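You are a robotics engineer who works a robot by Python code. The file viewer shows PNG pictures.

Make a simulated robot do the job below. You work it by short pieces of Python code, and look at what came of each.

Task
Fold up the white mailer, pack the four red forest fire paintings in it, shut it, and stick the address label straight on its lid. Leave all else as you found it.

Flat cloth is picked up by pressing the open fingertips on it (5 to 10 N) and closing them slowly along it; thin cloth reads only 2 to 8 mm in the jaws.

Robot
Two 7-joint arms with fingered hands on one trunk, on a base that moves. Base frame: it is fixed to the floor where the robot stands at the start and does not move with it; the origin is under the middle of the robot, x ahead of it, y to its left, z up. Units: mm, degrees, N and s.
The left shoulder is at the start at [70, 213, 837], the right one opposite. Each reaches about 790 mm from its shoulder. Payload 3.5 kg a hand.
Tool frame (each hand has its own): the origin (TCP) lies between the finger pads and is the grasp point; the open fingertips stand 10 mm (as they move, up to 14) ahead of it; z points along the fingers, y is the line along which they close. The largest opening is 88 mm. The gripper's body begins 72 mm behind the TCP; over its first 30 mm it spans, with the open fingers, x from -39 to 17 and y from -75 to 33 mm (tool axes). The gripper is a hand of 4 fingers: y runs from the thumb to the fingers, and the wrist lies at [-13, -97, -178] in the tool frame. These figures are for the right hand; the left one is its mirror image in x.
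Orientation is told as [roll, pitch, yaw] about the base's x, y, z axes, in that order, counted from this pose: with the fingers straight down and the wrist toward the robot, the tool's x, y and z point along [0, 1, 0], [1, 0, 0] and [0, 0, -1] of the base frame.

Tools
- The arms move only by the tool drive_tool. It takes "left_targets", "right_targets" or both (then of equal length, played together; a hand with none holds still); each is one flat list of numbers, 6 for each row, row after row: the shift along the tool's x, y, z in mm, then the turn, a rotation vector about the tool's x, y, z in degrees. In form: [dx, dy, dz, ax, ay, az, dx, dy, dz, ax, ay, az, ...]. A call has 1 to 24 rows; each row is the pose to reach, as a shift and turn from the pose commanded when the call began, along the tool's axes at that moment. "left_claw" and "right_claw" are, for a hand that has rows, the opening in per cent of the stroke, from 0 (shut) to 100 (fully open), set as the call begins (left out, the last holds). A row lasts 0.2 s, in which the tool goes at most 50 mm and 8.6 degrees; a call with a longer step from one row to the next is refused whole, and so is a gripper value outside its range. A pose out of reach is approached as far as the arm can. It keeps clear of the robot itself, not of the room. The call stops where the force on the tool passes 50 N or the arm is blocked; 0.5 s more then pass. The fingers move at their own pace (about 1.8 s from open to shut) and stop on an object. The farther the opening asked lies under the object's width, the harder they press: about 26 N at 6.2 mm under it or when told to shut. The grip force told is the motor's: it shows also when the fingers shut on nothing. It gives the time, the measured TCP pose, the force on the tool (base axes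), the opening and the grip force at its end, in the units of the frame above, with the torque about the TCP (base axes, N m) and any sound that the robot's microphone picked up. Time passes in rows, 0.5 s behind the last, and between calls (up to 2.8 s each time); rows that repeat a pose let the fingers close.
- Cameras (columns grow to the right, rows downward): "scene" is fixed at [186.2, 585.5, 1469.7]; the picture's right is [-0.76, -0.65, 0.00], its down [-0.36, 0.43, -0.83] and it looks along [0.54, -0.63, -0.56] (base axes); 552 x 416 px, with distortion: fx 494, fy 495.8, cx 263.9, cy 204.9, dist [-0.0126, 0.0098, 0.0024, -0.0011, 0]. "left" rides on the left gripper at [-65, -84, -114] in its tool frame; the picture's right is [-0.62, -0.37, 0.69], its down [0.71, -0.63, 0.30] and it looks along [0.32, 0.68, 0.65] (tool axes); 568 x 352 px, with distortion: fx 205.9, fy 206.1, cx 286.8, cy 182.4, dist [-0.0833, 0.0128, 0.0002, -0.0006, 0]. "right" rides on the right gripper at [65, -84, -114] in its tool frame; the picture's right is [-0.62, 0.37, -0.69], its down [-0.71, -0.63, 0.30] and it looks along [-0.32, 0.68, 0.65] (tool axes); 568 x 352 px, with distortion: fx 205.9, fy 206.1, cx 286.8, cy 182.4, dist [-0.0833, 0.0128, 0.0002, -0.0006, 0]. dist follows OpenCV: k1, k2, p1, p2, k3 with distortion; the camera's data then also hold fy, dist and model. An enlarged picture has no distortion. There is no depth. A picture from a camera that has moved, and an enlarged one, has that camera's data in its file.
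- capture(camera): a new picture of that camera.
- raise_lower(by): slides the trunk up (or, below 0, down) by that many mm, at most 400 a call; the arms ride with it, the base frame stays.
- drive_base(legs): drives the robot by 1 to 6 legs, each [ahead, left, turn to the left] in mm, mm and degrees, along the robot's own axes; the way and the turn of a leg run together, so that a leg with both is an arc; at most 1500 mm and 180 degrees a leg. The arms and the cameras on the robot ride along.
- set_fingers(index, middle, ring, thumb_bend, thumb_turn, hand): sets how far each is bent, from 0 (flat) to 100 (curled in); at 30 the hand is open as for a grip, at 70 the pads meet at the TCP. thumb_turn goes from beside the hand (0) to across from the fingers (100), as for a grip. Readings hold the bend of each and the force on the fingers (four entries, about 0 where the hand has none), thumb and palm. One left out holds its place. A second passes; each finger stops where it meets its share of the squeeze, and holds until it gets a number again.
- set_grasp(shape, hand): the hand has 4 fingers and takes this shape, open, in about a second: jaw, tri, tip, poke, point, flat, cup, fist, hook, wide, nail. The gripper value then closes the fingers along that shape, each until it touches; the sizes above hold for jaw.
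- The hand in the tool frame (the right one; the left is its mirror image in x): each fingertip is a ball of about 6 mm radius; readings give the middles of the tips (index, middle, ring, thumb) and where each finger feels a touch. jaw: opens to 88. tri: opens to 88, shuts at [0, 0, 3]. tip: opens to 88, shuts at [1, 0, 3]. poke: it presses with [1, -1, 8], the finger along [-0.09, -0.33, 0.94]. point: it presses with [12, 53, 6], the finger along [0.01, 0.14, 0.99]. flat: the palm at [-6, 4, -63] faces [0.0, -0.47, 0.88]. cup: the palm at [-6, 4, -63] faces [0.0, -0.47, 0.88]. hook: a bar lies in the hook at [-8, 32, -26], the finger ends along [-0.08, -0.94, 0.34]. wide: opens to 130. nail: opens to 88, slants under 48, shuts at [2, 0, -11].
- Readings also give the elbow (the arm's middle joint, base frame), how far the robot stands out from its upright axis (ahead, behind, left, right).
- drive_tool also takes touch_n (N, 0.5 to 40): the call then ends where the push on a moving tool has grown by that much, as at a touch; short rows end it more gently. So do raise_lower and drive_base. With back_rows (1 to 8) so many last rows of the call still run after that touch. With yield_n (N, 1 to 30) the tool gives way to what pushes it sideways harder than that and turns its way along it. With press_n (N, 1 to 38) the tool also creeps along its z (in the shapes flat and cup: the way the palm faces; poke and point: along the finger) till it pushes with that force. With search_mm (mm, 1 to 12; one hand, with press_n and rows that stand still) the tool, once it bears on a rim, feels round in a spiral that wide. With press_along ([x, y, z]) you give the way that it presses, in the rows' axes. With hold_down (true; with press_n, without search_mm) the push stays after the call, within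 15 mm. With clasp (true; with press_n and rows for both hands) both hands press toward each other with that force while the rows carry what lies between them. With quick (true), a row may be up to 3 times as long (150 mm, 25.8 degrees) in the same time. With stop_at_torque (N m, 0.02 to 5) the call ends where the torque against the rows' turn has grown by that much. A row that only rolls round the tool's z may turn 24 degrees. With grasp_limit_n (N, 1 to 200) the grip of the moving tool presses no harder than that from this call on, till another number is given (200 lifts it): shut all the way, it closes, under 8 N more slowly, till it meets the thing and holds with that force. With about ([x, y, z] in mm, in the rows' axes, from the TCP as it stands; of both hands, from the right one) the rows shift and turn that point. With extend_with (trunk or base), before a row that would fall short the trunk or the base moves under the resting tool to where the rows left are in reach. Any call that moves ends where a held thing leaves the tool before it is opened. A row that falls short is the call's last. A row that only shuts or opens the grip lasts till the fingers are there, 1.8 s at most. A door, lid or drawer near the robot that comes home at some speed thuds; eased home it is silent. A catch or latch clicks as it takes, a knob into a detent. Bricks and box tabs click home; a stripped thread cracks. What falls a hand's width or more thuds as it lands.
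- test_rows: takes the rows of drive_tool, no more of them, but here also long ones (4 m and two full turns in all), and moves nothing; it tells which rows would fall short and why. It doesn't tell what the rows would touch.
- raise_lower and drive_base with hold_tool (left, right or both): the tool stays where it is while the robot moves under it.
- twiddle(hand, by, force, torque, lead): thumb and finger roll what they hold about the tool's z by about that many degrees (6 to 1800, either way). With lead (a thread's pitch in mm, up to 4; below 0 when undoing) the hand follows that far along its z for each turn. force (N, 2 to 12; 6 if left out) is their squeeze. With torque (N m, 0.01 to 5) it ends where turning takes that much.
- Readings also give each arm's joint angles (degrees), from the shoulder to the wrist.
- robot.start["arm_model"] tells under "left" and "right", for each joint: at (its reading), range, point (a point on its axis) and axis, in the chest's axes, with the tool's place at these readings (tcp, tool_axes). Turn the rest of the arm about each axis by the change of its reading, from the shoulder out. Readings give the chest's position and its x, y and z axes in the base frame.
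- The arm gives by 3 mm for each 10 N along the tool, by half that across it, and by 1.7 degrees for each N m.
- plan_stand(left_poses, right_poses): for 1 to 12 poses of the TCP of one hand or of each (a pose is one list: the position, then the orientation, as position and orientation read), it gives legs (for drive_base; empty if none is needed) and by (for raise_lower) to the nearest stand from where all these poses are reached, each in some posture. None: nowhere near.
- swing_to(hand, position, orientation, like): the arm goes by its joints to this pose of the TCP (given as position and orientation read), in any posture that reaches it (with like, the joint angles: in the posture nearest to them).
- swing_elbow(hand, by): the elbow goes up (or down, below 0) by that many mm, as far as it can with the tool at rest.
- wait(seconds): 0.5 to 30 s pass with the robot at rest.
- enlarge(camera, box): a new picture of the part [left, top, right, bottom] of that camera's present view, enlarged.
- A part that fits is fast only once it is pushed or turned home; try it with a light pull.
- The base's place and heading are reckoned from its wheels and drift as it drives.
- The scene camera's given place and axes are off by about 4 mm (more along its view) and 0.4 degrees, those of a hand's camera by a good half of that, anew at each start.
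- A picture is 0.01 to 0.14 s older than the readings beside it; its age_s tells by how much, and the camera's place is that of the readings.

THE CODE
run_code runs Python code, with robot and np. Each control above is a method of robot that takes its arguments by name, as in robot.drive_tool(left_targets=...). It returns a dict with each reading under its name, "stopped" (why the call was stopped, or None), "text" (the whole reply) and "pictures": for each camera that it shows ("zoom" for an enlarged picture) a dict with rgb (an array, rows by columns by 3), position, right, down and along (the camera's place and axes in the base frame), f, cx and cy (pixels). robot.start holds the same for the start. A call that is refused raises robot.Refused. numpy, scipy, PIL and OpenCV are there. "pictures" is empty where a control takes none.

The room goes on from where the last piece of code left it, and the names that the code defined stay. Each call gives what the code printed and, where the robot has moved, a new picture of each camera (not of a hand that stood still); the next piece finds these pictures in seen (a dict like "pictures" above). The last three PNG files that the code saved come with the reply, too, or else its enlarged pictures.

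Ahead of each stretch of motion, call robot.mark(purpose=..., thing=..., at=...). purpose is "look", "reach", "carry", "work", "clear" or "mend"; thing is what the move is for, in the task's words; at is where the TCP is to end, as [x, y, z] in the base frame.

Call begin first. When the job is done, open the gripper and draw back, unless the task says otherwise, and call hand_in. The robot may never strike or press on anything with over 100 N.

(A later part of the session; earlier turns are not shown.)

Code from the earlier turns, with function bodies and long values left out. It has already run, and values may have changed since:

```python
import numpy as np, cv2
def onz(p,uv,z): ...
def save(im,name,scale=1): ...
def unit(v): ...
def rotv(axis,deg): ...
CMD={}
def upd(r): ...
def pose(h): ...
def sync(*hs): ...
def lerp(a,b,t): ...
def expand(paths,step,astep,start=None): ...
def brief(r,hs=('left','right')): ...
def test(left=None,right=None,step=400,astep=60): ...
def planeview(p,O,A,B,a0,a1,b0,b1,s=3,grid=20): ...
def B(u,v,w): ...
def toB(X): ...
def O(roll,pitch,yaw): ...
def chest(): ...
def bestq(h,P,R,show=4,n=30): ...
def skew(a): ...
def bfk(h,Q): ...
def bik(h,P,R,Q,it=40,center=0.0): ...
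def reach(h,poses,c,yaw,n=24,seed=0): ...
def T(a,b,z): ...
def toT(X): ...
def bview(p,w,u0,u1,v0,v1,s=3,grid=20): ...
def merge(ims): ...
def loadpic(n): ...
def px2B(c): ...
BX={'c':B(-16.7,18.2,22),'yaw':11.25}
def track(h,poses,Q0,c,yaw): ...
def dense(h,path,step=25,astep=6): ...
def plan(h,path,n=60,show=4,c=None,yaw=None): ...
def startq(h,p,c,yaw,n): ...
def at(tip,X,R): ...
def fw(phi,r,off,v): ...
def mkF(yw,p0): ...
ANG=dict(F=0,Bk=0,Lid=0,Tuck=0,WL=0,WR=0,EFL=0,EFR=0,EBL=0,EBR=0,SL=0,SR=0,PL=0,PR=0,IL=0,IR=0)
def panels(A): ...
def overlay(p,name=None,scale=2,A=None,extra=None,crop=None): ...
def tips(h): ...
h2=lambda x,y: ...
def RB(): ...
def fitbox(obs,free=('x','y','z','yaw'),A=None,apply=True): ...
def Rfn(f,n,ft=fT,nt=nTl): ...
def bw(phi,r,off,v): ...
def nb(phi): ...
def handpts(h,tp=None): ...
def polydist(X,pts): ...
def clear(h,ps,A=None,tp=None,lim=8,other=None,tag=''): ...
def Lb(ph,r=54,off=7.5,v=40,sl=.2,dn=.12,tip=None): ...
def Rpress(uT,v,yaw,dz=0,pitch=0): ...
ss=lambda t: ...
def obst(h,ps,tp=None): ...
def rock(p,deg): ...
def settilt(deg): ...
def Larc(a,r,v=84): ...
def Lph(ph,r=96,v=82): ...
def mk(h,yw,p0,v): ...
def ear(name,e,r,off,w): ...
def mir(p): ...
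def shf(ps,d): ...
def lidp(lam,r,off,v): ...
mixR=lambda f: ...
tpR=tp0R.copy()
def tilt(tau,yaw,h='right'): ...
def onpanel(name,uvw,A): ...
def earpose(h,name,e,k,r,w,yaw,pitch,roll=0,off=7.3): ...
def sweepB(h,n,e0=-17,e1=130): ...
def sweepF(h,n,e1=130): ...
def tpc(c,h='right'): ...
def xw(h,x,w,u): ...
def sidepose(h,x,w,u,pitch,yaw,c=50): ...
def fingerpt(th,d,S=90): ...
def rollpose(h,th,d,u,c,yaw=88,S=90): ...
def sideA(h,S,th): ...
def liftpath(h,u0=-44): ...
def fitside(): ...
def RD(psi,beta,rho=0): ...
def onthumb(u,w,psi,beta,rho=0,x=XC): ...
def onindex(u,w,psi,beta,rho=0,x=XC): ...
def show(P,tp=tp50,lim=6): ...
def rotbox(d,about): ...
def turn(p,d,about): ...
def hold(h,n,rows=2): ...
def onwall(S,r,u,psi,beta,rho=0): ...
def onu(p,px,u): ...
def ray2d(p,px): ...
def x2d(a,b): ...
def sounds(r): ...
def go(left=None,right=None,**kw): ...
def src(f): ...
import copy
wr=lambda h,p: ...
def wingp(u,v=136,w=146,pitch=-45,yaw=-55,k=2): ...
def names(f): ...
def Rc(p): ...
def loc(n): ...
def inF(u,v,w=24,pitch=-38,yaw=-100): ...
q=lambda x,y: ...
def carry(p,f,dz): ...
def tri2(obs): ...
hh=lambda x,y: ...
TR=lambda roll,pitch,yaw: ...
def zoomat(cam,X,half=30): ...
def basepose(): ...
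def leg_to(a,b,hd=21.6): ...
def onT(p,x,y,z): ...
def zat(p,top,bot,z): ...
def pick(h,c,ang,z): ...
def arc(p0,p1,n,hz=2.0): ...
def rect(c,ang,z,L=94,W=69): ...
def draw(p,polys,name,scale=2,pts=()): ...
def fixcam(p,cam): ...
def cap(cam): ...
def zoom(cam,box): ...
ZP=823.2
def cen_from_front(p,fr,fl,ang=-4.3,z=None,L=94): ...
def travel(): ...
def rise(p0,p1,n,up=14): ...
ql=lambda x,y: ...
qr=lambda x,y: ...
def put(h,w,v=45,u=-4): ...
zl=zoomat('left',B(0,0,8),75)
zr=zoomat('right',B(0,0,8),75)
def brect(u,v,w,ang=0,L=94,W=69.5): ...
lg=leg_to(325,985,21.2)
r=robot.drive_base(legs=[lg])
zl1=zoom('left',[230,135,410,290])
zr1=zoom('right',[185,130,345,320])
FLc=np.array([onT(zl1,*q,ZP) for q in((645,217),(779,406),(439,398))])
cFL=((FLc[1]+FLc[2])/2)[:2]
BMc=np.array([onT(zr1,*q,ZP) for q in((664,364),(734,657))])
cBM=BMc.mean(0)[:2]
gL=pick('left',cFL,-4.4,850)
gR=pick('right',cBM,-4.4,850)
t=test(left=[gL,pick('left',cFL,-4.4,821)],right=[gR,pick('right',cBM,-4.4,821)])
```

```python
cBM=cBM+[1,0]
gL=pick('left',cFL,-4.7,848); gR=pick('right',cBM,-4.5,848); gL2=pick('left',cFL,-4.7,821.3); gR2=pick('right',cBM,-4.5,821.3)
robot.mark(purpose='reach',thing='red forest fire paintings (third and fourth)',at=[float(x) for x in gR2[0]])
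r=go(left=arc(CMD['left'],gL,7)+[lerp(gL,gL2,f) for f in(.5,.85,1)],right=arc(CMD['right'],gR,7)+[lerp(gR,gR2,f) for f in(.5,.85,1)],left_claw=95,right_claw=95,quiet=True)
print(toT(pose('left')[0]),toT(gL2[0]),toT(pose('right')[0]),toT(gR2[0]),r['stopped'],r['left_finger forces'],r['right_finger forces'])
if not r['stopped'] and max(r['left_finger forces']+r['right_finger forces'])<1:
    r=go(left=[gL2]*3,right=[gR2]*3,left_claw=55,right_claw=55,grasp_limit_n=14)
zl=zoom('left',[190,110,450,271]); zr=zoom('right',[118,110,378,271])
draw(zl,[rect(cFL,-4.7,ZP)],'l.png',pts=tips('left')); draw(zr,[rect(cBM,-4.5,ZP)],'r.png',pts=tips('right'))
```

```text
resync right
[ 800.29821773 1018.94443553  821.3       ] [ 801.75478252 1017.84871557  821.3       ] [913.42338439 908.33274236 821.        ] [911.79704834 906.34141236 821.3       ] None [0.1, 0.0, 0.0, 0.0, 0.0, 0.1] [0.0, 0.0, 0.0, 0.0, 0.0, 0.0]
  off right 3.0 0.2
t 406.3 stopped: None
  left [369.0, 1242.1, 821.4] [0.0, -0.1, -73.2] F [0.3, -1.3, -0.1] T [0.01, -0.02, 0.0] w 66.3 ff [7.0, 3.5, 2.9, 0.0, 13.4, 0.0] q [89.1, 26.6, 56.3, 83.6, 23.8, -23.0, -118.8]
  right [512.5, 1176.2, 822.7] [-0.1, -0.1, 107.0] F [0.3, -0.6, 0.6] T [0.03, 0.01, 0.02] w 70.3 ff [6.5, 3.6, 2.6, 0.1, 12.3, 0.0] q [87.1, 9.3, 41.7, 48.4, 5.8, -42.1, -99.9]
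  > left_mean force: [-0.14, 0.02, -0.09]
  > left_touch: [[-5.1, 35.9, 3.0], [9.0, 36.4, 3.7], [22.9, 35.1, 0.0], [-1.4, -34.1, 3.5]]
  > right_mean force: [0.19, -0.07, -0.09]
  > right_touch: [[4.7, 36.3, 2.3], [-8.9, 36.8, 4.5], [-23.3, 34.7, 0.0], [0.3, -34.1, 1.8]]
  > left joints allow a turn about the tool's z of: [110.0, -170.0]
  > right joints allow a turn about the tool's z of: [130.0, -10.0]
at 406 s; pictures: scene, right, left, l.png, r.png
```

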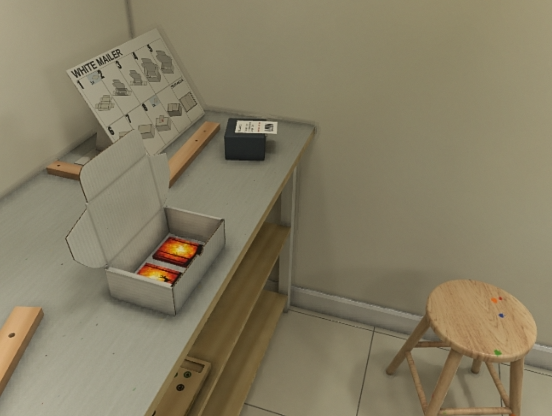

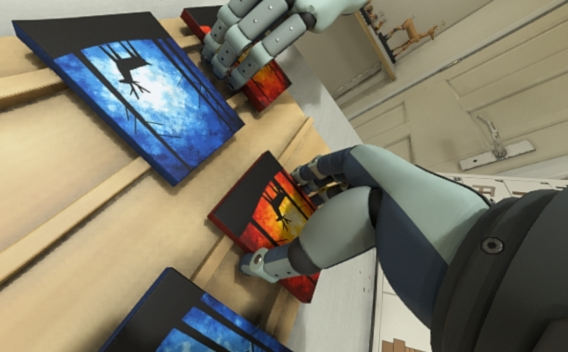

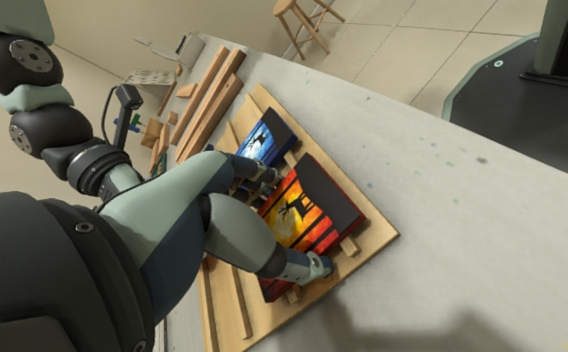

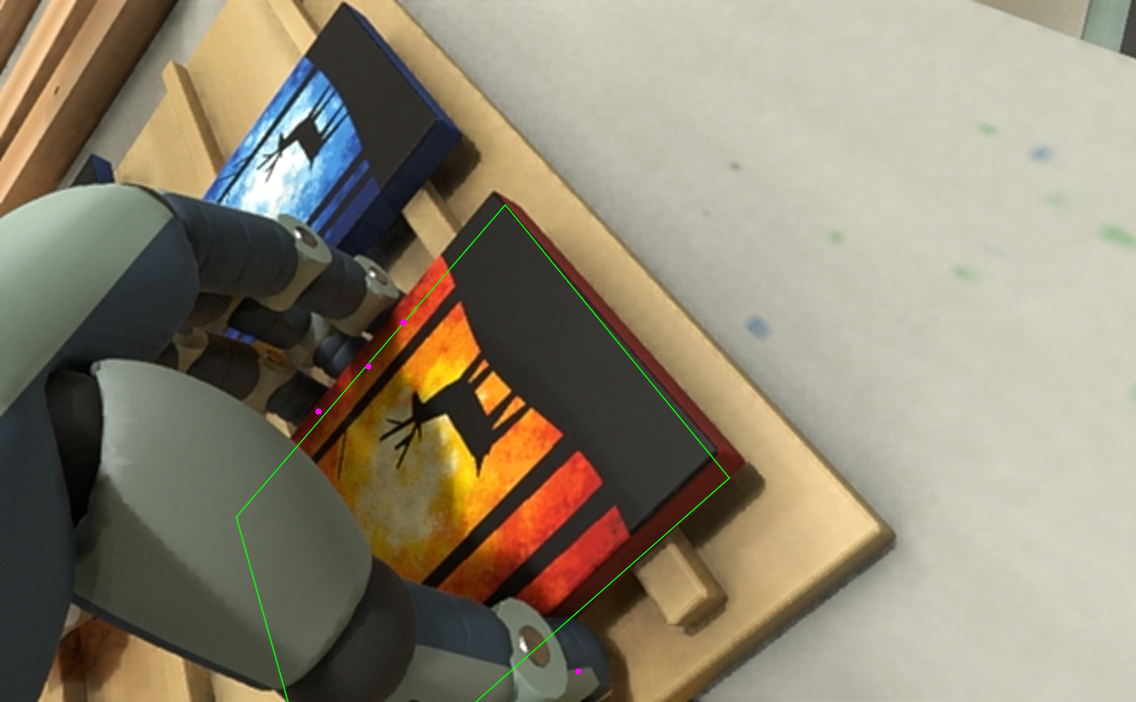

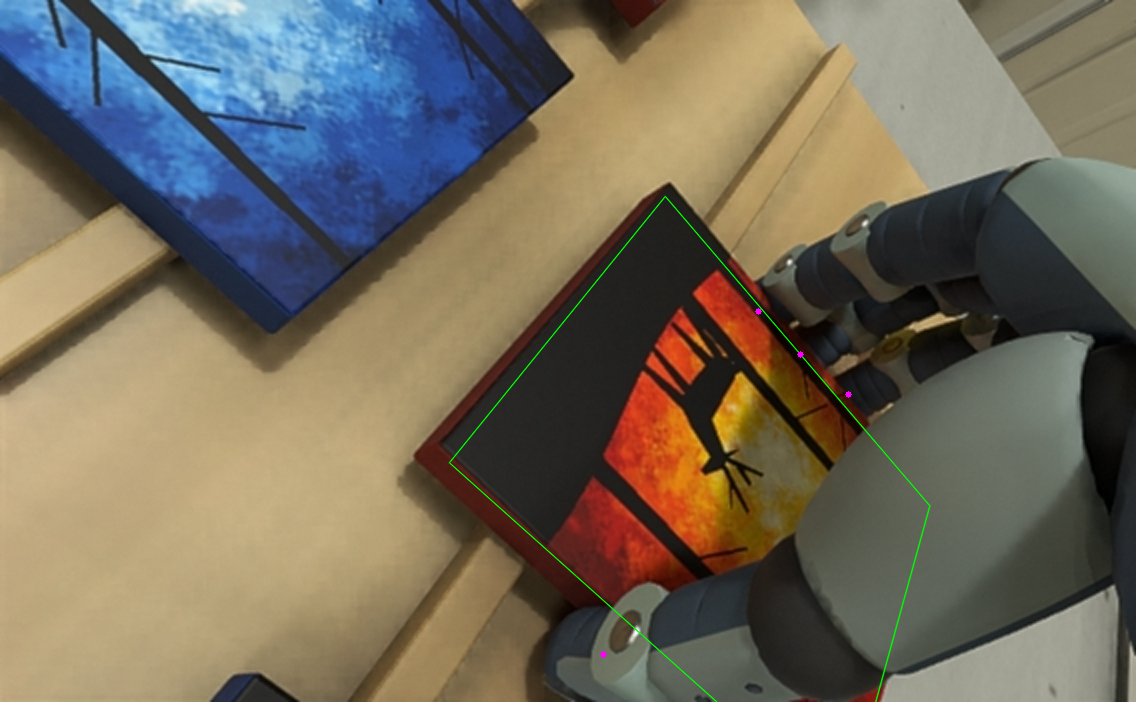

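```python
Ltr,Rtr=travel()
robot.mark(purpose='carry',thing='red forest fire paintings (third and fourth)',at=[float(x) for x in T(780,-65,935)])
r=go(left=rise(CMD['left'],Ltr,7),right=rise(CMD['right'],Rtr,7))
BLUE_L=cap('left'); BLUE_R=cap('right'); save(BLUE_R['rgb'],'a.png',1)
if not r['stopped'] and r['left_width']>60 and r['right_width']>60:
    lg=leg_to(325,-180,21.2); print(lg)
    r=robot.drive_base(legs=[lg]); upd(r); sync('left'); sync('right'); brief(r); print(toT(basepose()[0]),basepose()[1])
    pl=cap('left'); overlay(pl,'l.png',scale=3,crop=(150,30,490,352)); pr=cap('right'); overlay(pr,'r.png',scale=3,crop=(80,30,420,352))
```

```text
off right 3.2 0.2
t 408.7 stopped: None
  left [337.2, 1273.0, 933.9] [-0.1, 0.0, -69.1] F [-0.1, 0.9, -0.6] T [0.02, 0.01, 0.01] w 66.5 ff [7.0, 3.5, 3.1, 0.1, 13.5, 0.0] q [105.8, 40.5, 58.3, 102.7, 32.1, -23.3, -110.6]
  right [409.3, 1083.2, 937.4] [0.1, 0.2, 110.9] F [-0.8, 0.2, -0.7] T [0.01, -0.04, 0.02] w 68.3 ff [6.0, 4.1, 2.2, 0.0, 12.2, 0.0] q [116.8, 34.4, 39.5, 104.4, 14.7, -25.5, -102.4]
  > left_touch: [[-5.0, 36.2, 3.1], [8.7, 35.7, 3.0], [23.3, 36.2, -0.6], [-0.5, -34.5, 3.2]]
  > right_touch: [[4.6, 36.0, 2.9], [-8.9, 36.1, 2.9], [-23.4, 36.8, 0.9], [-0.9, -34.0, 2.7]]
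  > left joints allow a turn about the tool's z of: [110.0, -220.0]
  > right joints allow a turn about the tool's z of: [300.0, -110.0]
[14.930725835143619, -1144.9147294684974, 0.3999999999999986]
t 414.6 stopped: None
  left [761.6, 221.7, 933.6] [-0.1, 0.1, -69.1] F [-0.3, -0.8, -1.3] T [0.01, -0.01, 0.04] w 66.0 ff [7.3, 3.9, 2.3, 0.1, 13.2, 0.0] q [105.9, 40.5, 58.3, 102.7, 32.1, -23.4, -110.6]
  right [833.0, 31.5, 935.8] [0.2, 0.1, 111.1] F [0.0, 0.6, -0.2] T [-0.01, -0.01, -0.02] w 68.4 ff [6.2, 3.8, 1.8, 0.0, 11.8, 0.0] q [116.8, 34.3, 39.5, 104.4, 14.7, -25.6, -102.4]
  > left_touch: [[-5.7, 36.3, 3.9], [8.9, 35.6, 2.7], [22.6, 36.3, -0.6], [0.0, -33.8, 2.7]]
  > right_touch: [[4.8, 36.0, 1.1], [-8.3, 36.4, 2.6], [-23.3, 34.9, -0.1], [0.2, -33.9, 3.5]]
[ 332.11320305 -167.6306367     0.        ] 21.2
at 415 s; pictures: scene, right, left, a.png, l.png, r.png
```

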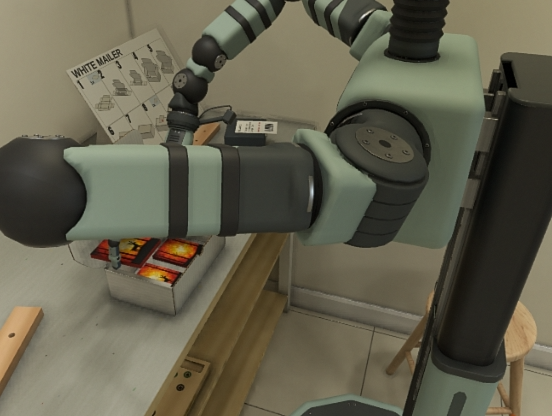

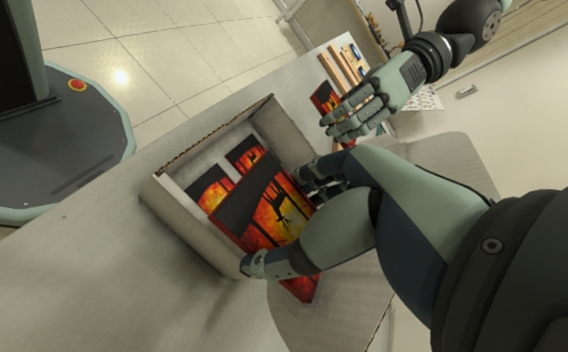

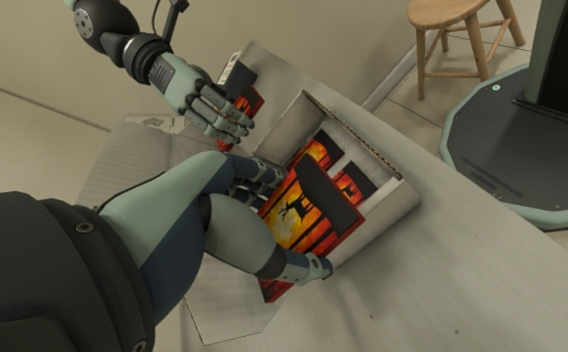

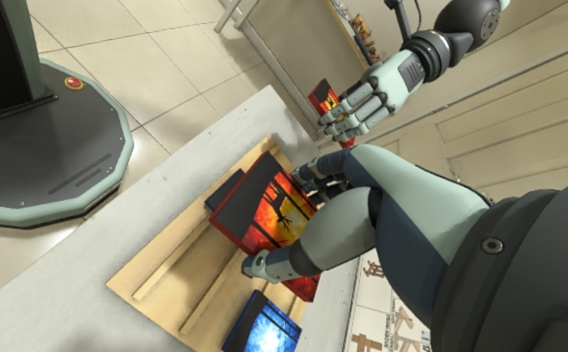

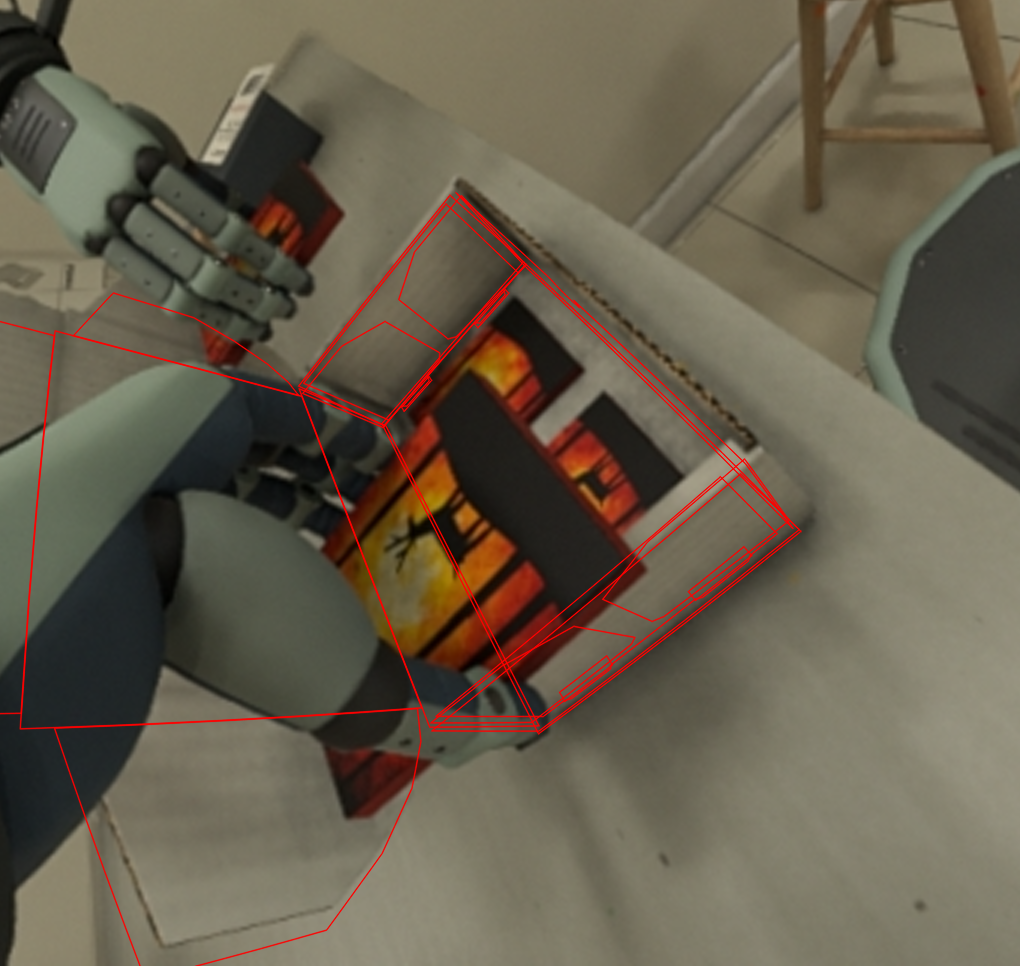

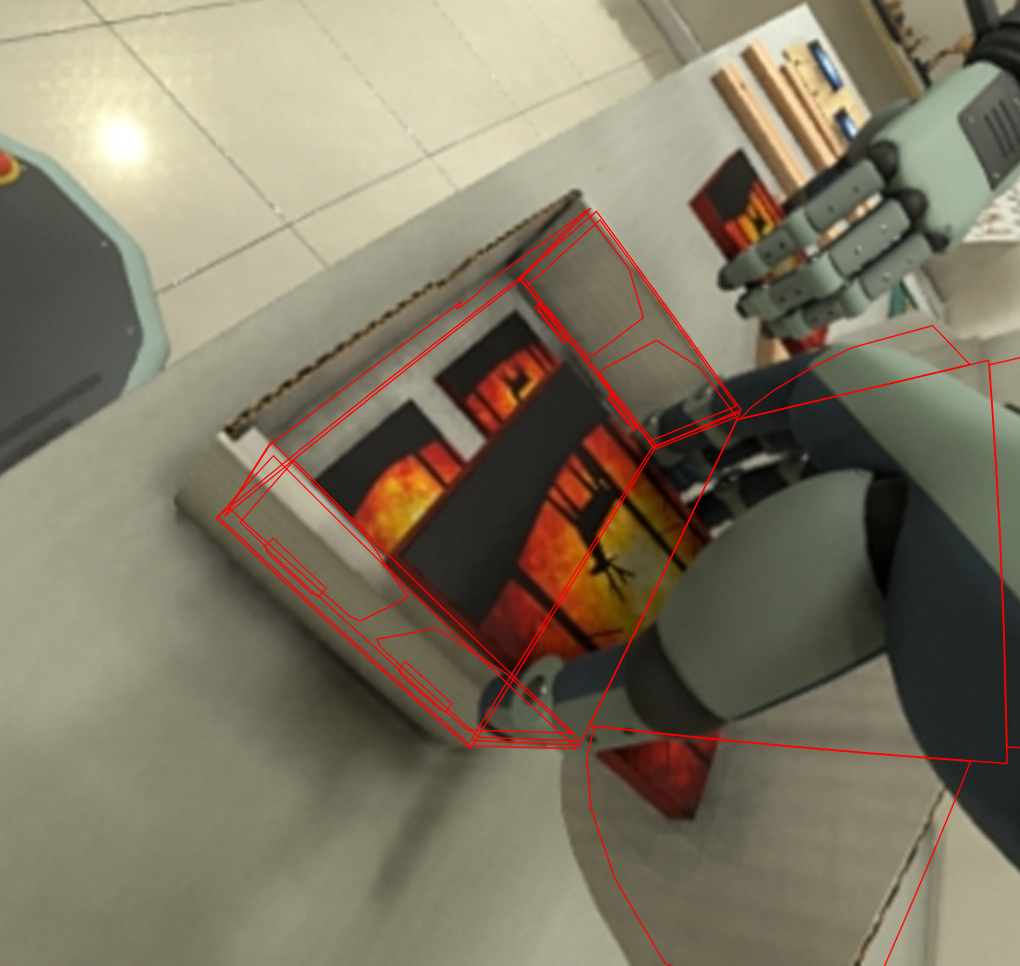

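```python
obs=[(pl,'F',(-135,-104.5),ql(459,180)),(pl,'F',(-135,104.5),ql(756,446)),(pl,'floor',(-69,108,-2),ql(813,515)),
     (pr,'F',(-135,104.5),qr(578,191)),(pr,'F',(-135,-104.5),qr(227,430)),(pr,'floor',(-69,-108,-2),qr(176,497))]
fitbox(obs,free=('x','y','yaw','F'))
print(toT(BX['c']))
zp_=BX['c'][2]+8
print([toB(onz(pl,ql(*q),zp_)).round(1) for q in((513,297),(577,366),(604,392))],[toB(onz(pr,qr(*q),zp_)).round(1) for q in((516,311),(446,373),(411,398))])
print(toB(CMD['left'][0]),toB(CMD['right'][0]))
overlay(pl,'l.png',scale=3,crop=(150,30,490,352)); overlay(pr,'r.png',scale=3,crop=(80,30,420,352))
```

```text
{'x': 790.4, 'y': 117.2, 'yaw': 18.0, 'F': 86.6} res [3.4 1.8 2.4 4.  2.4 2.3]
[ 778.0496419  -182.04054584  802.79999   ]
[array([-40.1, -80.5,   8. ]), array([-40.4, -11.8,   8. ]), array([-41.6,  10.8,   8. ])] [array([-45.9,  78.7,   8. ]), array([-44.1,  12.6,   8. ]), array([-45.5, -12.1,   8. ])]
[  4.97335669 108.32523371 130.80001   ] [ 13.94562049 -94.63658162 133.00001   ]
at 415 s; pictures: l.png, r.png
```

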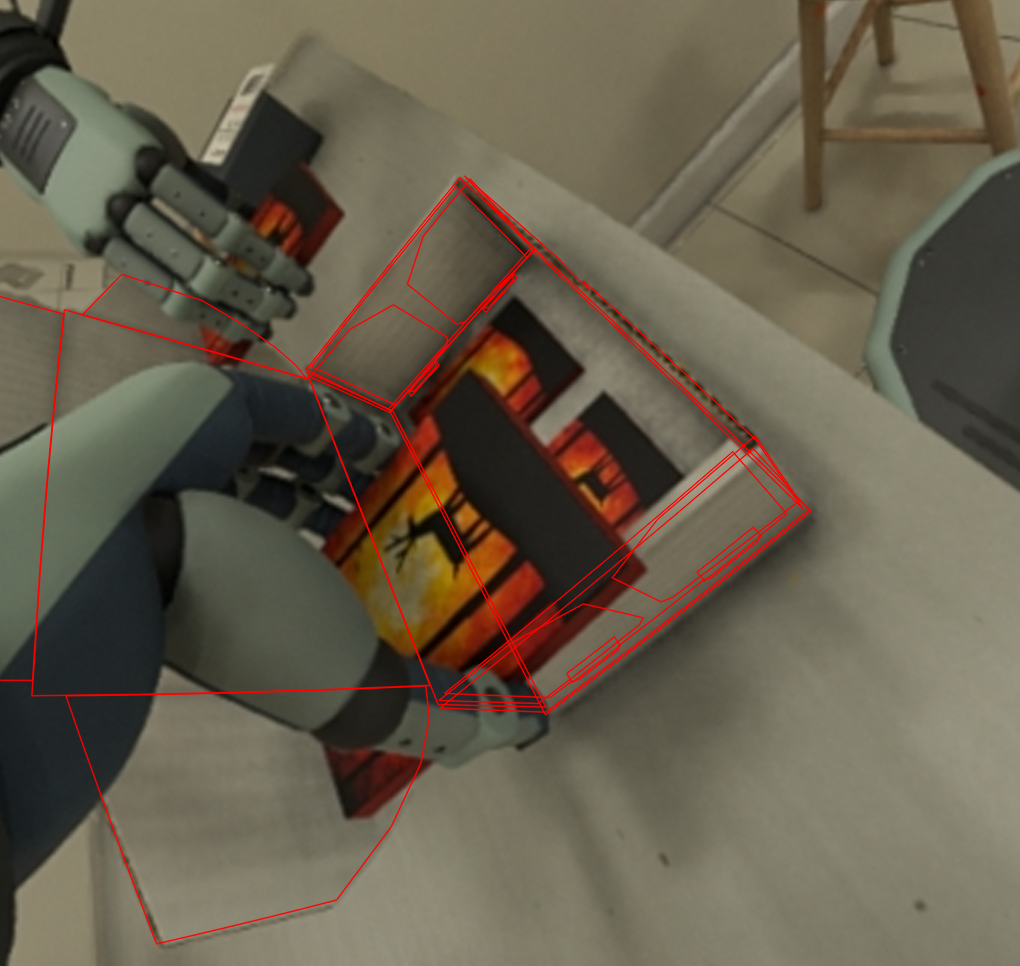

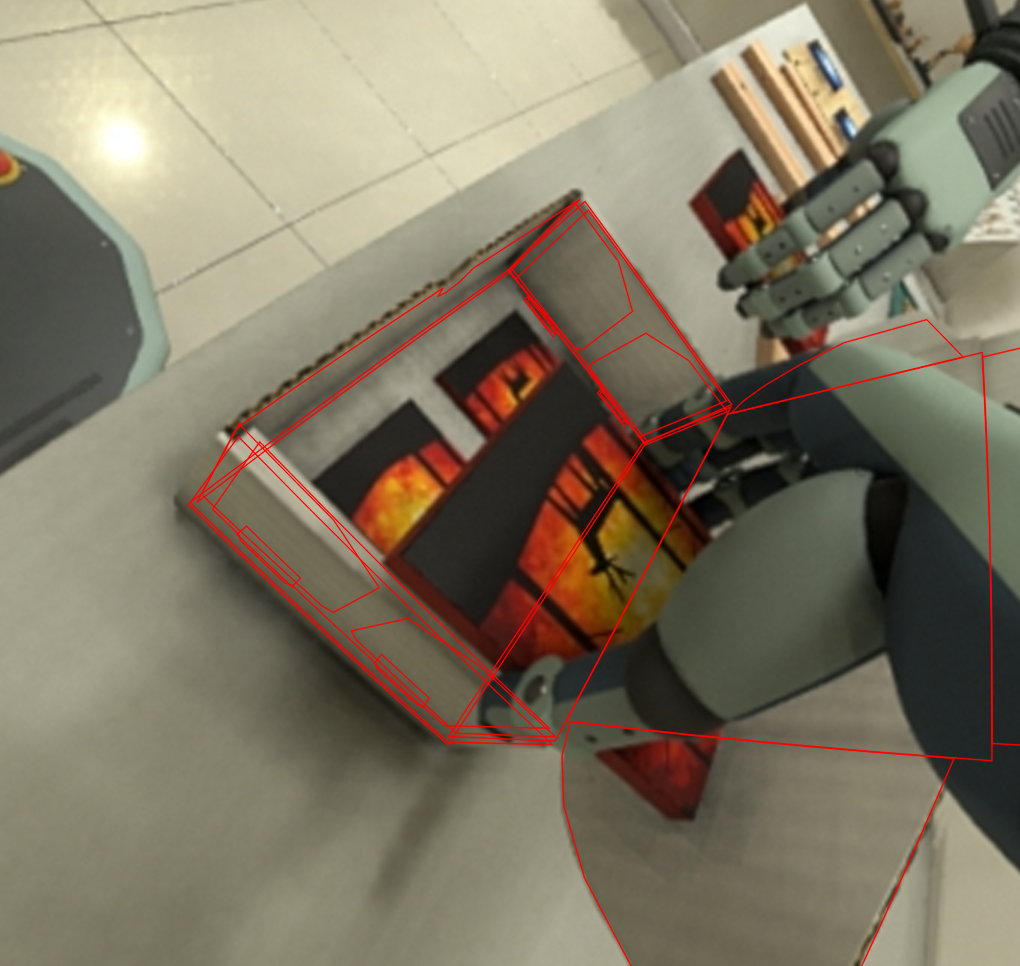

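```python
Lw=(B(-4,116,122),O(0,0,-90))
pR=lambda w:put('right',w,45.5,-4); pL=lambda w:put('left',w,45,-1.5)
robot.mark(purpose='carry',thing='red forest fire painting (third, into the mailer)',at=[float(x) for x in pR(17.5)[0]])
Rp_=[lerp(CMD['right'],pR(112),.5),lerp(CMD['right'],pR(102),.92),pR(76),pR(48),pR(28),pR(19.5),pR(17.5)]
r=go(right=Rp_,left=[lerp(CMD['left'],Lw,f) for f in(.3,.6,.85,1,1,1,1)]); print(toB(pose('right')[0]))
zr=zoom('right',[118,110,378,271]); draw(zr,[brect(3,-46.5,8)],'r.png')
```

```text
t 417.2 stopped: None
  left [750.8, 227.4, 925.3] [-0.2, 0.0, -71.8] F [0.1, -0.5, -0.5] T [0.01, -0.04, 0.0] w 66.3 ff [7.2, 3.8, 2.7, 0.0, 13.6, 0.0] q [105.3, 41.1, 56.7, 102.9, 31.5, -24.4, -114.0]
  right [800.8, 75.2, 821.0] [-0.1, 0.2, 108.0] F [-0.5, 0.6, -0.5] T [0.0, -0.01, 0.04] w 67.6 ff [5.9, 3.6, 2.5, 0.1, 12.3, 0.0] q [97.2, 24.9, 40.3, 97.3, 7.2, -10.8, -103.1]
  > left_touch: [[-5.1, 35.5, 2.3], [8.5, 36.1, 3.2], [23.4, 34.1, -0.2], [0.1, -34.1, 2.8]]
  > right_touch: [[5.1, 36.3, 1.8], [-8.9, 35.1, 3.4], [-23.7, 34.9, 0.1], [0.3, -35.1, 3.6]]
  > left joints allow a turn about the tool's z of: [110.0, -310.0]
  > right joints allow a turn about the tool's z of: [160.0, -110.0]
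[ -3.13421523 -43.1117409   18.20001   ]
at 417 s; pictures: scene, right, left, r.png
```

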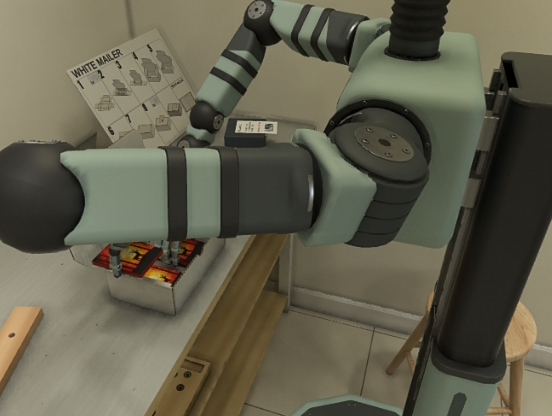

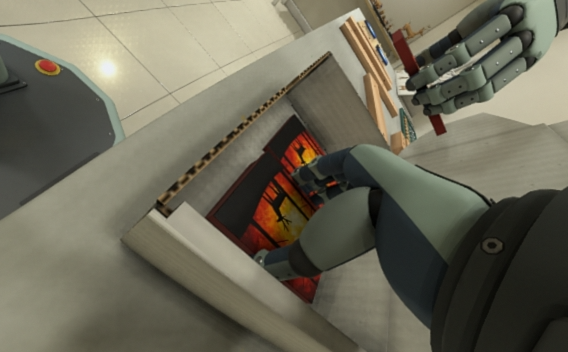

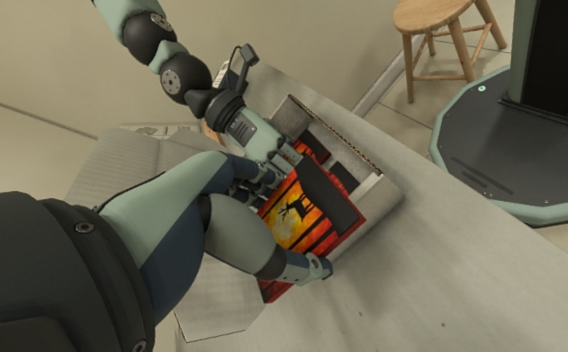

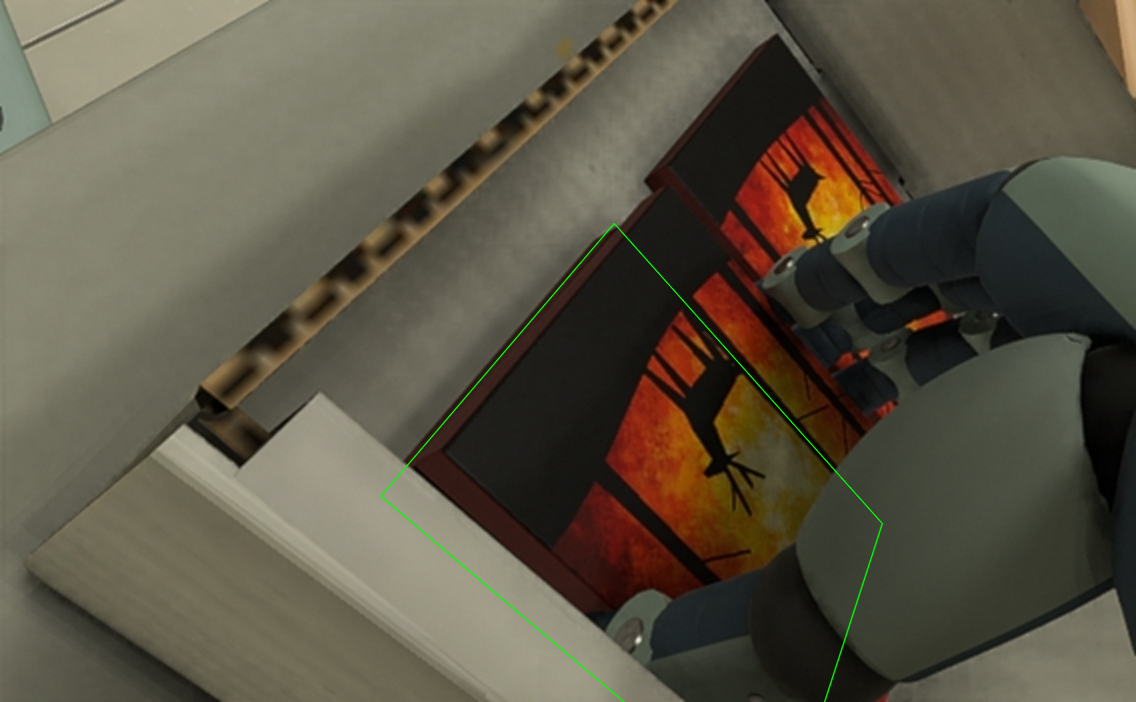

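```python
pR=lambda w:put('right',w,48.3,-4)
r=go(right=[pR(15.6)],quiet=True); print(r['right_contact_force'],toB(pose('right')[0]))
robot.mark(purpose='clear',thing='red forest fire painting (third)',at=[float(x) for x in pR(90)[0]])
r=go(right=[CMD['right']]*2,right_claw=87,quiet=True); print(r['right_width'],r['right_finger forces'])
Rh=put('right',52,103.5,-15)
Rp_=[pR(30),pR(62),put('right',88,54,-5),put('right',94,80,-10),put('right',88,102,-15),put('right',66,103.5,-15),Rh,Rh,Rh,Rh,Rh]
Lp=[Lw,Lw,Lw,put('left',118,100,-3),put('left',110,74,-2),put('left',98,49,-1.5),pL(72),pL(46),pL(27),pL(18.5),pL(16)]
for i,(a_,b_) in enumerate(zip(Lp,Rp_)): clear('right',b_,tp=tpc(87,'right'),lim=8,other=(a_,tpc(80,'left')),tag=str(i))
robot.mark(purpose='carry',thing='red forest fire painting (fourth, into the mailer)',at=[float(x) for x in pL(16)[0]])
r=go(left=Lp,right=Rp_); print(toB(pose('left')[0]),toB(pose('right')[0]))
zl=zoom('left',[190,110,450,271]); draw(zl,[brect(4,45,8),brect(3,-46,16)],'l.png'); pr=cap('right'); overlay(pr,'r.png',scale=3,crop=(80,30,420,352))
```

```text
off right 3.4 0.2
[0.3, 0.3, 0.6] [ -5.17564595 -45.18117575  16.00001   ]
  off right 3.5 0.1
  resync right
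77.3 [0.0, 0.0, 0.1, 0.0, 0.1, 0.0]
0 {'IR:thumb2': 1, 'EFR:thumb2': 3, 'EBR:thumb2': 6, 'SR:thumb2': 7}
1 {'IR:thumb2': 1, 'EFR:thumb2': 5, 'SR:thumb2': 7}
2 {}
3 {}
4 {}
5 {}
6 {}
7 {}
8 {}
9 {}
10 {}
t 422.0 stopped: None
  left [775.5, 159.9, 818.5] [-0.2, 0.0, -71.8] F [0.1, -0.3, 0.0] T [-0.02, -0.04, 0.03] w 65.2 ff [7.5, 3.7, 2.1, 0.1, 12.8, 0.1] q [88.7, 26.3, 56.4, 90.8, 22.6, -15.4, -114.5]
  right [809.7, 14.3, 854.7] [0.1, -0.1, 108.0] F [0.3, -0.3, -0.2] T [-0.04, 0.0, 0.0] w 76.4 ff [0.0, 0.0, 0.0, 0.1, 0.0, 0.1] q [105.9, 35.5, 35.4, 105.9, 8.3, -14.3, -107.4]
  > left_touch: [[-4.5, 36.6, 4.3], [8.8, 35.9, 4.1], [23.1, 34.9, -0.5], [0.1, -33.9, 3.1]]
  > left joints allow a turn about the tool's z of: [100.0, -160.0]
  > right joints allow a turn about the tool's z of: [70.0, -110.0]
[-0.95334897 45.25920355 15.70001   ] [ -13.53621601 -103.77324747   51.90001   ]
at 422 s; pictures: scene, right, left, l.png, r.png
```

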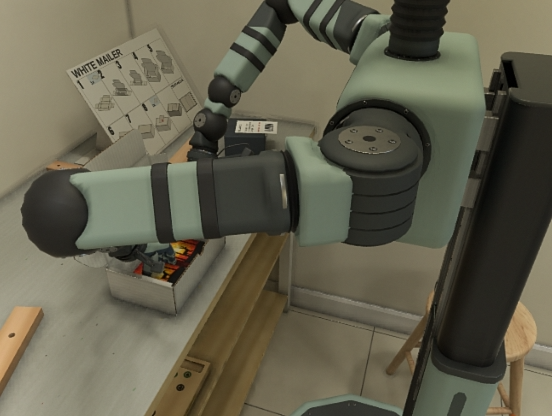

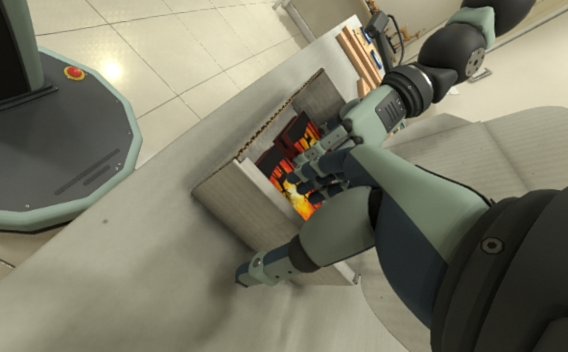

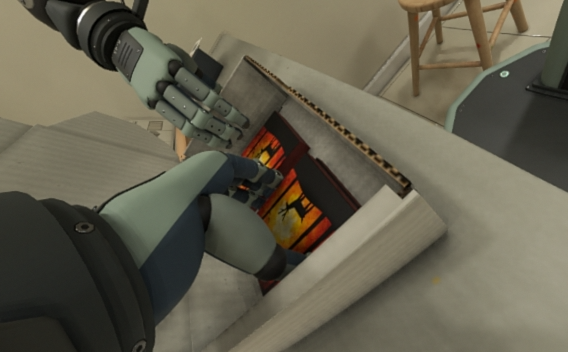

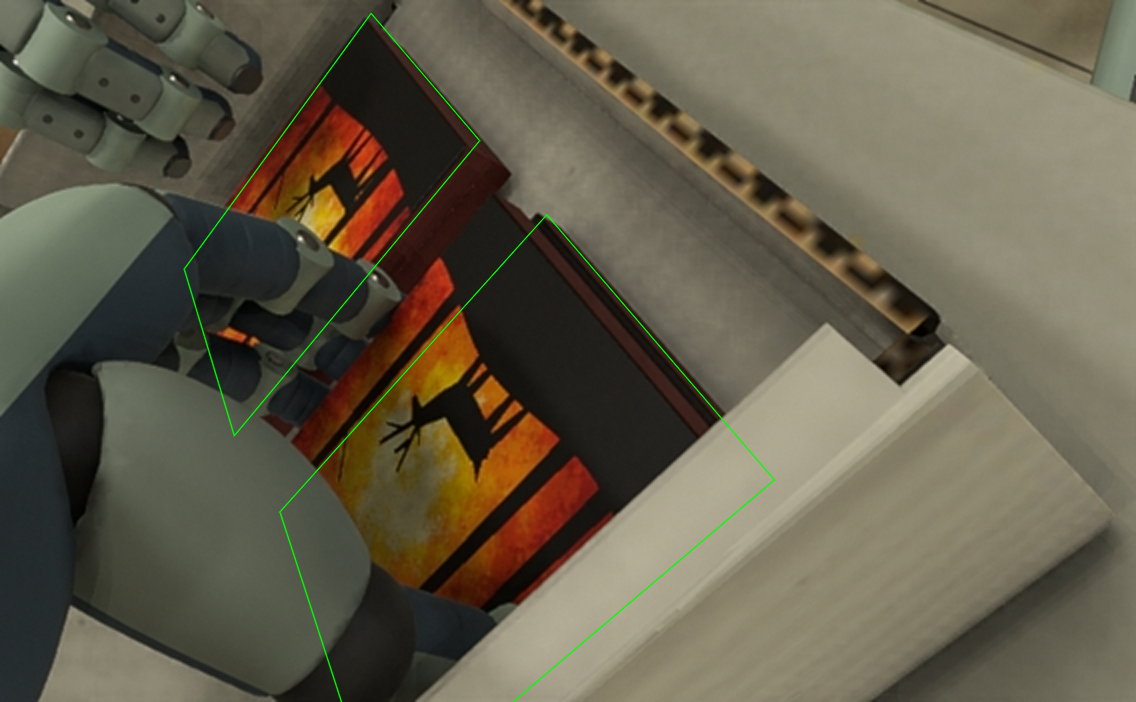

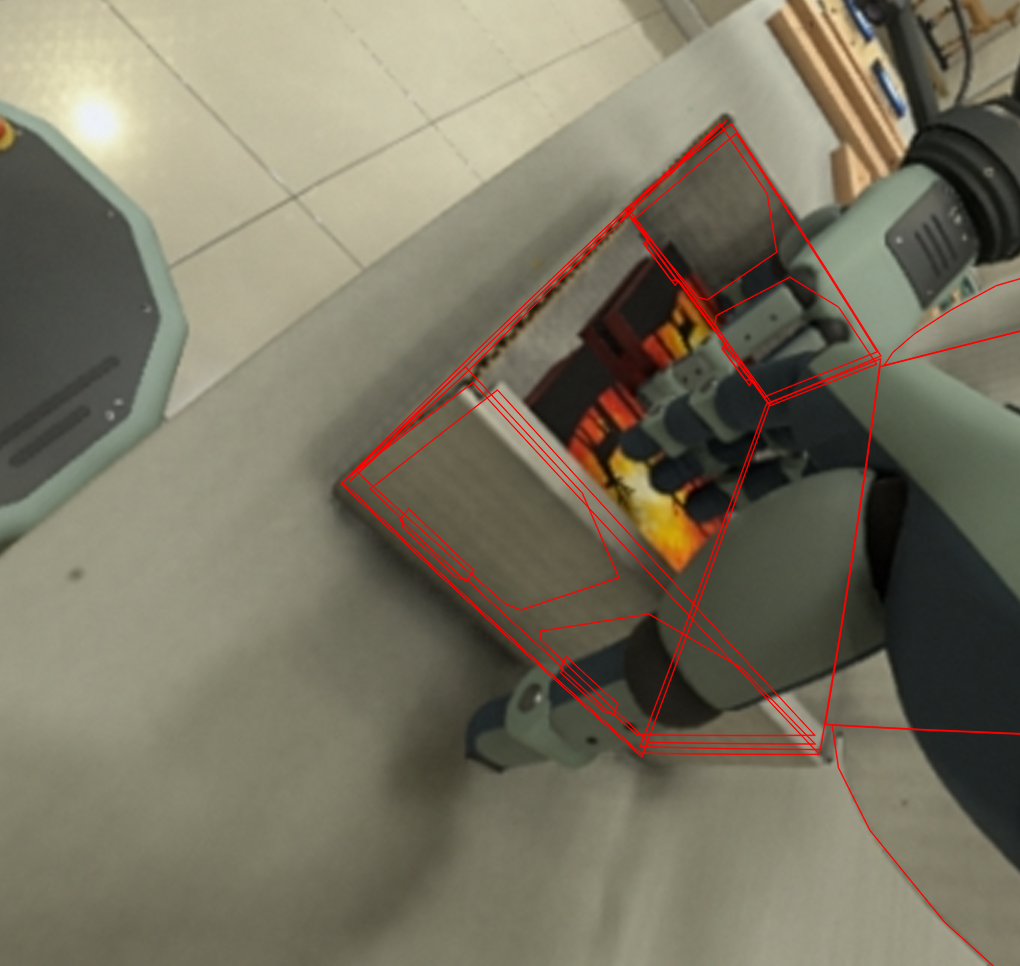

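```python
Rh=put('right',52,105,-15)
robot.mark(purpose='work',thing='white mailer (hold it by the right wall)',at=[float(x) for x in Rh[0]])
r=go(left=[CMD['left']]*3,right=[Rh]*3,left_claw=87,right_claw=0,grasp_limit_n=200)
def wpose(h,e,k,s_,r_,yaw,pitch,off=7.3,lid=0,roll=0):
    sg=1 if h=='right' else -1; tp=tpc(8,h)+[0,-3.5,0]; tp[3,1]+=7; n='WR' if h=='right' else 'WL'
    return at(tpc(8,h)[k],onpanel(n,(135.5+s_,-sg*(96.8+r_),-1.3-off),{**ANG,n:e,'Lid':lid}),O(sg*roll,pitch,sg*yaw))
def sweepW(h,lids=(-8,-6,-2,0,0,0,0)):
    P=[(0,0,66,46,92,-60,20),(8,0,66,48,90,-60,10),(32,0,66,50,86,-60,8),(60,0,66,50,82,-60,7.3),(85,1,66,44,76,-60,7.3),(104,2,66,40,68,-60,7.3),(122,2,66,42,60,-60,7.3)]
    return [((p[0],l),wpose(h,*p,lid=l)) for p,l in zip(P,lids)]
ANG['Bk']=87; ANG['Lid']=-9
Rn=pose('right'); tp8L=tpc(8,'left')
for (e,l),p in sweepW('left'): clear('left',p,A={**ANG,'WL':e,'Lid':l},tp=tp8L,lim=9,other=(Rn,tpR),tag='e%d %s %s'%(e,toB(p[0]).round(),obst('left',p,tp8L)))
```

```text
t 423.1 stopped: None
  left [775.4, 159.9, 818.6] [-0.2, 0.0, -71.8] F [-0.1, 0.2, 0.0] T [-0.02, 0.02, -0.02] w 76.3 ff [0.1, 0.0, 0.0, 0.1, 0.0, 0.0] q [88.7, 26.4, 56.4, 90.8, 22.6, -15.4, -114.5]
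  right [810.7, 13.1, 853.8] [0.1, -0.1, 108.0] F [0.4, 0.8, -0.3] T [0.0, 0.01, 0.0] w 49.4 ff [0.1, 0.1, 0.0, 0.0, 0.0, 0.1] q [105.9, 35.6, 35.3, 105.8, 8.3, -14.5, -107.5]
  > left_mean force: [0.0, -0.23, -0.38]
  > right_mean force: [0.24, -0.21, -0.06]
  > left joints allow a turn about the tool's z of: [100.0, -160.0]
  > right joints allow a turn about the tool's z of: [70.0, -110.0]
  resync right
e0 [108. 150. 121.] (64, 'wrist') {'WL:index2': 7, 'WL:index1': 8}
e8 [ 89. 153. 125.] (68, 'wrist') {'WL:index2': 0, 'WL:index1': 6}
e32 [ 60. 151. 128.] (80, 'wrist') {'WL:index2': 1}
e60 [ 37. 136. 128.] (99, '') {'WL:index2': 0, 'WL:middle2': 9}
e85 [ 18. 112. 128.] (99, '') {'WL:index2': -5, 'WL:middle2': 0, 'WL:ring2': 7, 'WL:thumb2': 7}
e104 [  9.  89. 127.] (99, '') {'WL:middle2': -4, 'WL:ring2': 0, 'WL:index2': 1, 'WL:thumb2': 8}
e122 [ 11.  72. 127.] (99, '') {'WL:middle2': -2, 'WL:ring2': 0, 'WL:index2': 5}
at 423 s; pictures: scene, right, left
```

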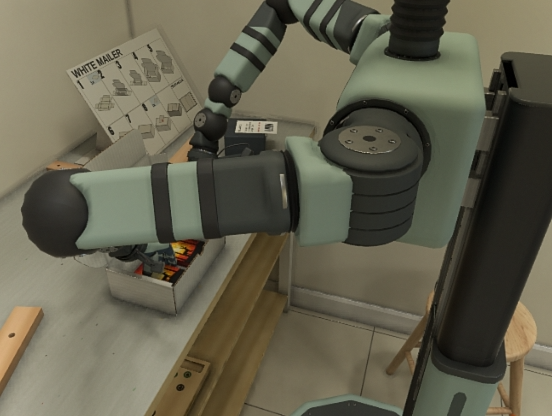

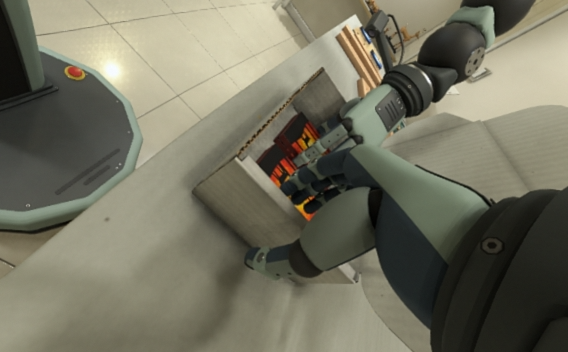

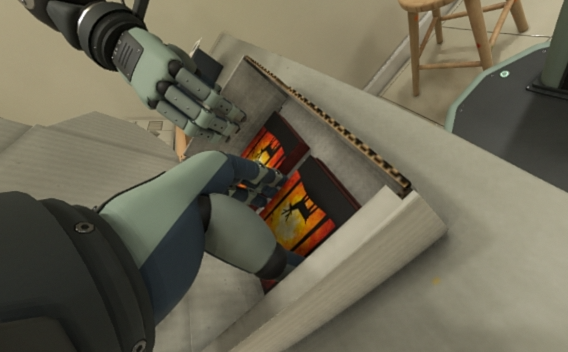

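```python
def sweepW(h,lids=(-8,-6,-2,0,0,0,0),e1=122):
    P=[(0,0,66,46,92,-60,20),(8,0,66,48,90,-60,10),(32,0,66,50,90,-60,8),(60,0,66,50,88,-60,7.3),(85,0,66,49,86,-60,7.3),(104,1,66,37,76,-60,7.3),(e1,1,66,38,180-e1+4,-60,7.3)]
    return [((p[0],l),wpose(h,*p,lid=l)) for p,l in zip(P,lids)]
swL=sweepW('left')
for (e,l),p in swL: clear('left',p,A={**ANG,'WL':e,'Lid':l},tp=tp8L,lim=9,other=(Rn,tpR),tag='e%d %s %s'%(e,toB(p[0]).round(),obst('left',p,tp8L)))
up=[pL(30),pL(62),put('left',90,52,-1)]
way=[(B(6,95,108),O(0,-14,-90)),(B(30,150,118),O(0,-34,-91)),(B(66,184,121),O(0,-52,-92)),(B(104,180,121),O(0,-60,-92)),swL[0][1]]
for i,p in enumerate(dense('left',up+way,25,7)[3:]): clear('left',p,tp=tpc(max(8,87-12*i),'left'),lim=14,tag='%d %s'%(i,obst('left',p,tp8L)))
t=test(left=up[-1:]+way+[p for s_,p in swL[1:]]); print(t['text'][:200])
```

```text
e0 [108. 150. 121.] (64, 'wrist') {'WL:index2': 7, 'WL:index1': 8}
e8 [ 89. 153. 125.] (68, 'wrist') {'WL:index2': 0, 'WL:index1': 6}
e32 [ 61. 151. 128.] (75, 'wrist') {'WL:index2': 1}
e60 [ 38. 135. 128.] (89, 'wrist') {'WL:index2': 0, 'WL:middle2': 8}
e85 [ 29. 115. 129.] (99, '') {'WL:index2': 0, 'WL:middle2': 2, 'WL:ring2': 7}
e104 [ 24.  98. 128.] (99, '') {'WL:index2': 0, 'WL:middle2': 0, 'WL:ring2': 3}
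e122 [ 24.  83. 128.] (99, '') {'WL:middle2': 0, 'WL:index2': 1, 'WL:ring2': 2}
0 (99, '') {'IL:thumb2': 2, 'SL:thumb2': 8}
1 (99, '') {}
2 (99, '') {}
3 (99, '') {}
4 (99, '') {}
5 (99, '') {}
6 (99, '') {}
7 (99, '') {'WL:ring2': 13}
8 (99, '') {'WL:ring2': 5}
9 (92, 'wrist') {'WL:ring2': 14}
10 (78, 'wrist') {'WL:index2': 12, 'WL:middle2': 12}
11 (64, 'wrist') {'WL:index2': 13}
12 (64, 'wrist') {'WL:index2': 6}
13 (64, 'wrist') {'WL:index2': 3, 'WL:index1': 5, 'WL:middle1': 13, 'WL:middle2': 13}
left hand would fall short: row 5, 6 (row 5: the arm is stretched; short by 15.0 mm and 3.0 degrees; another posture of the arm reaches the last pose; with extend_with the robot looks for a place from which the rows are in reach)
left fingertips at the last pose, as now bent (base frame): [[802.0, 184.0, 967.0], [811.0, 195.0, 968.0], [820.0, 206.0, 970.0], [773.0, 220.0, 891.0]]
left hand would fall short: row 5, 6 (row 5: the arm is stretched; short by 15.0 mm and 3.0 degrees; another posture of the arm reaches the last pose; with extend_with the robot looks for a place from
at 425 s; pictures: scene, right
```

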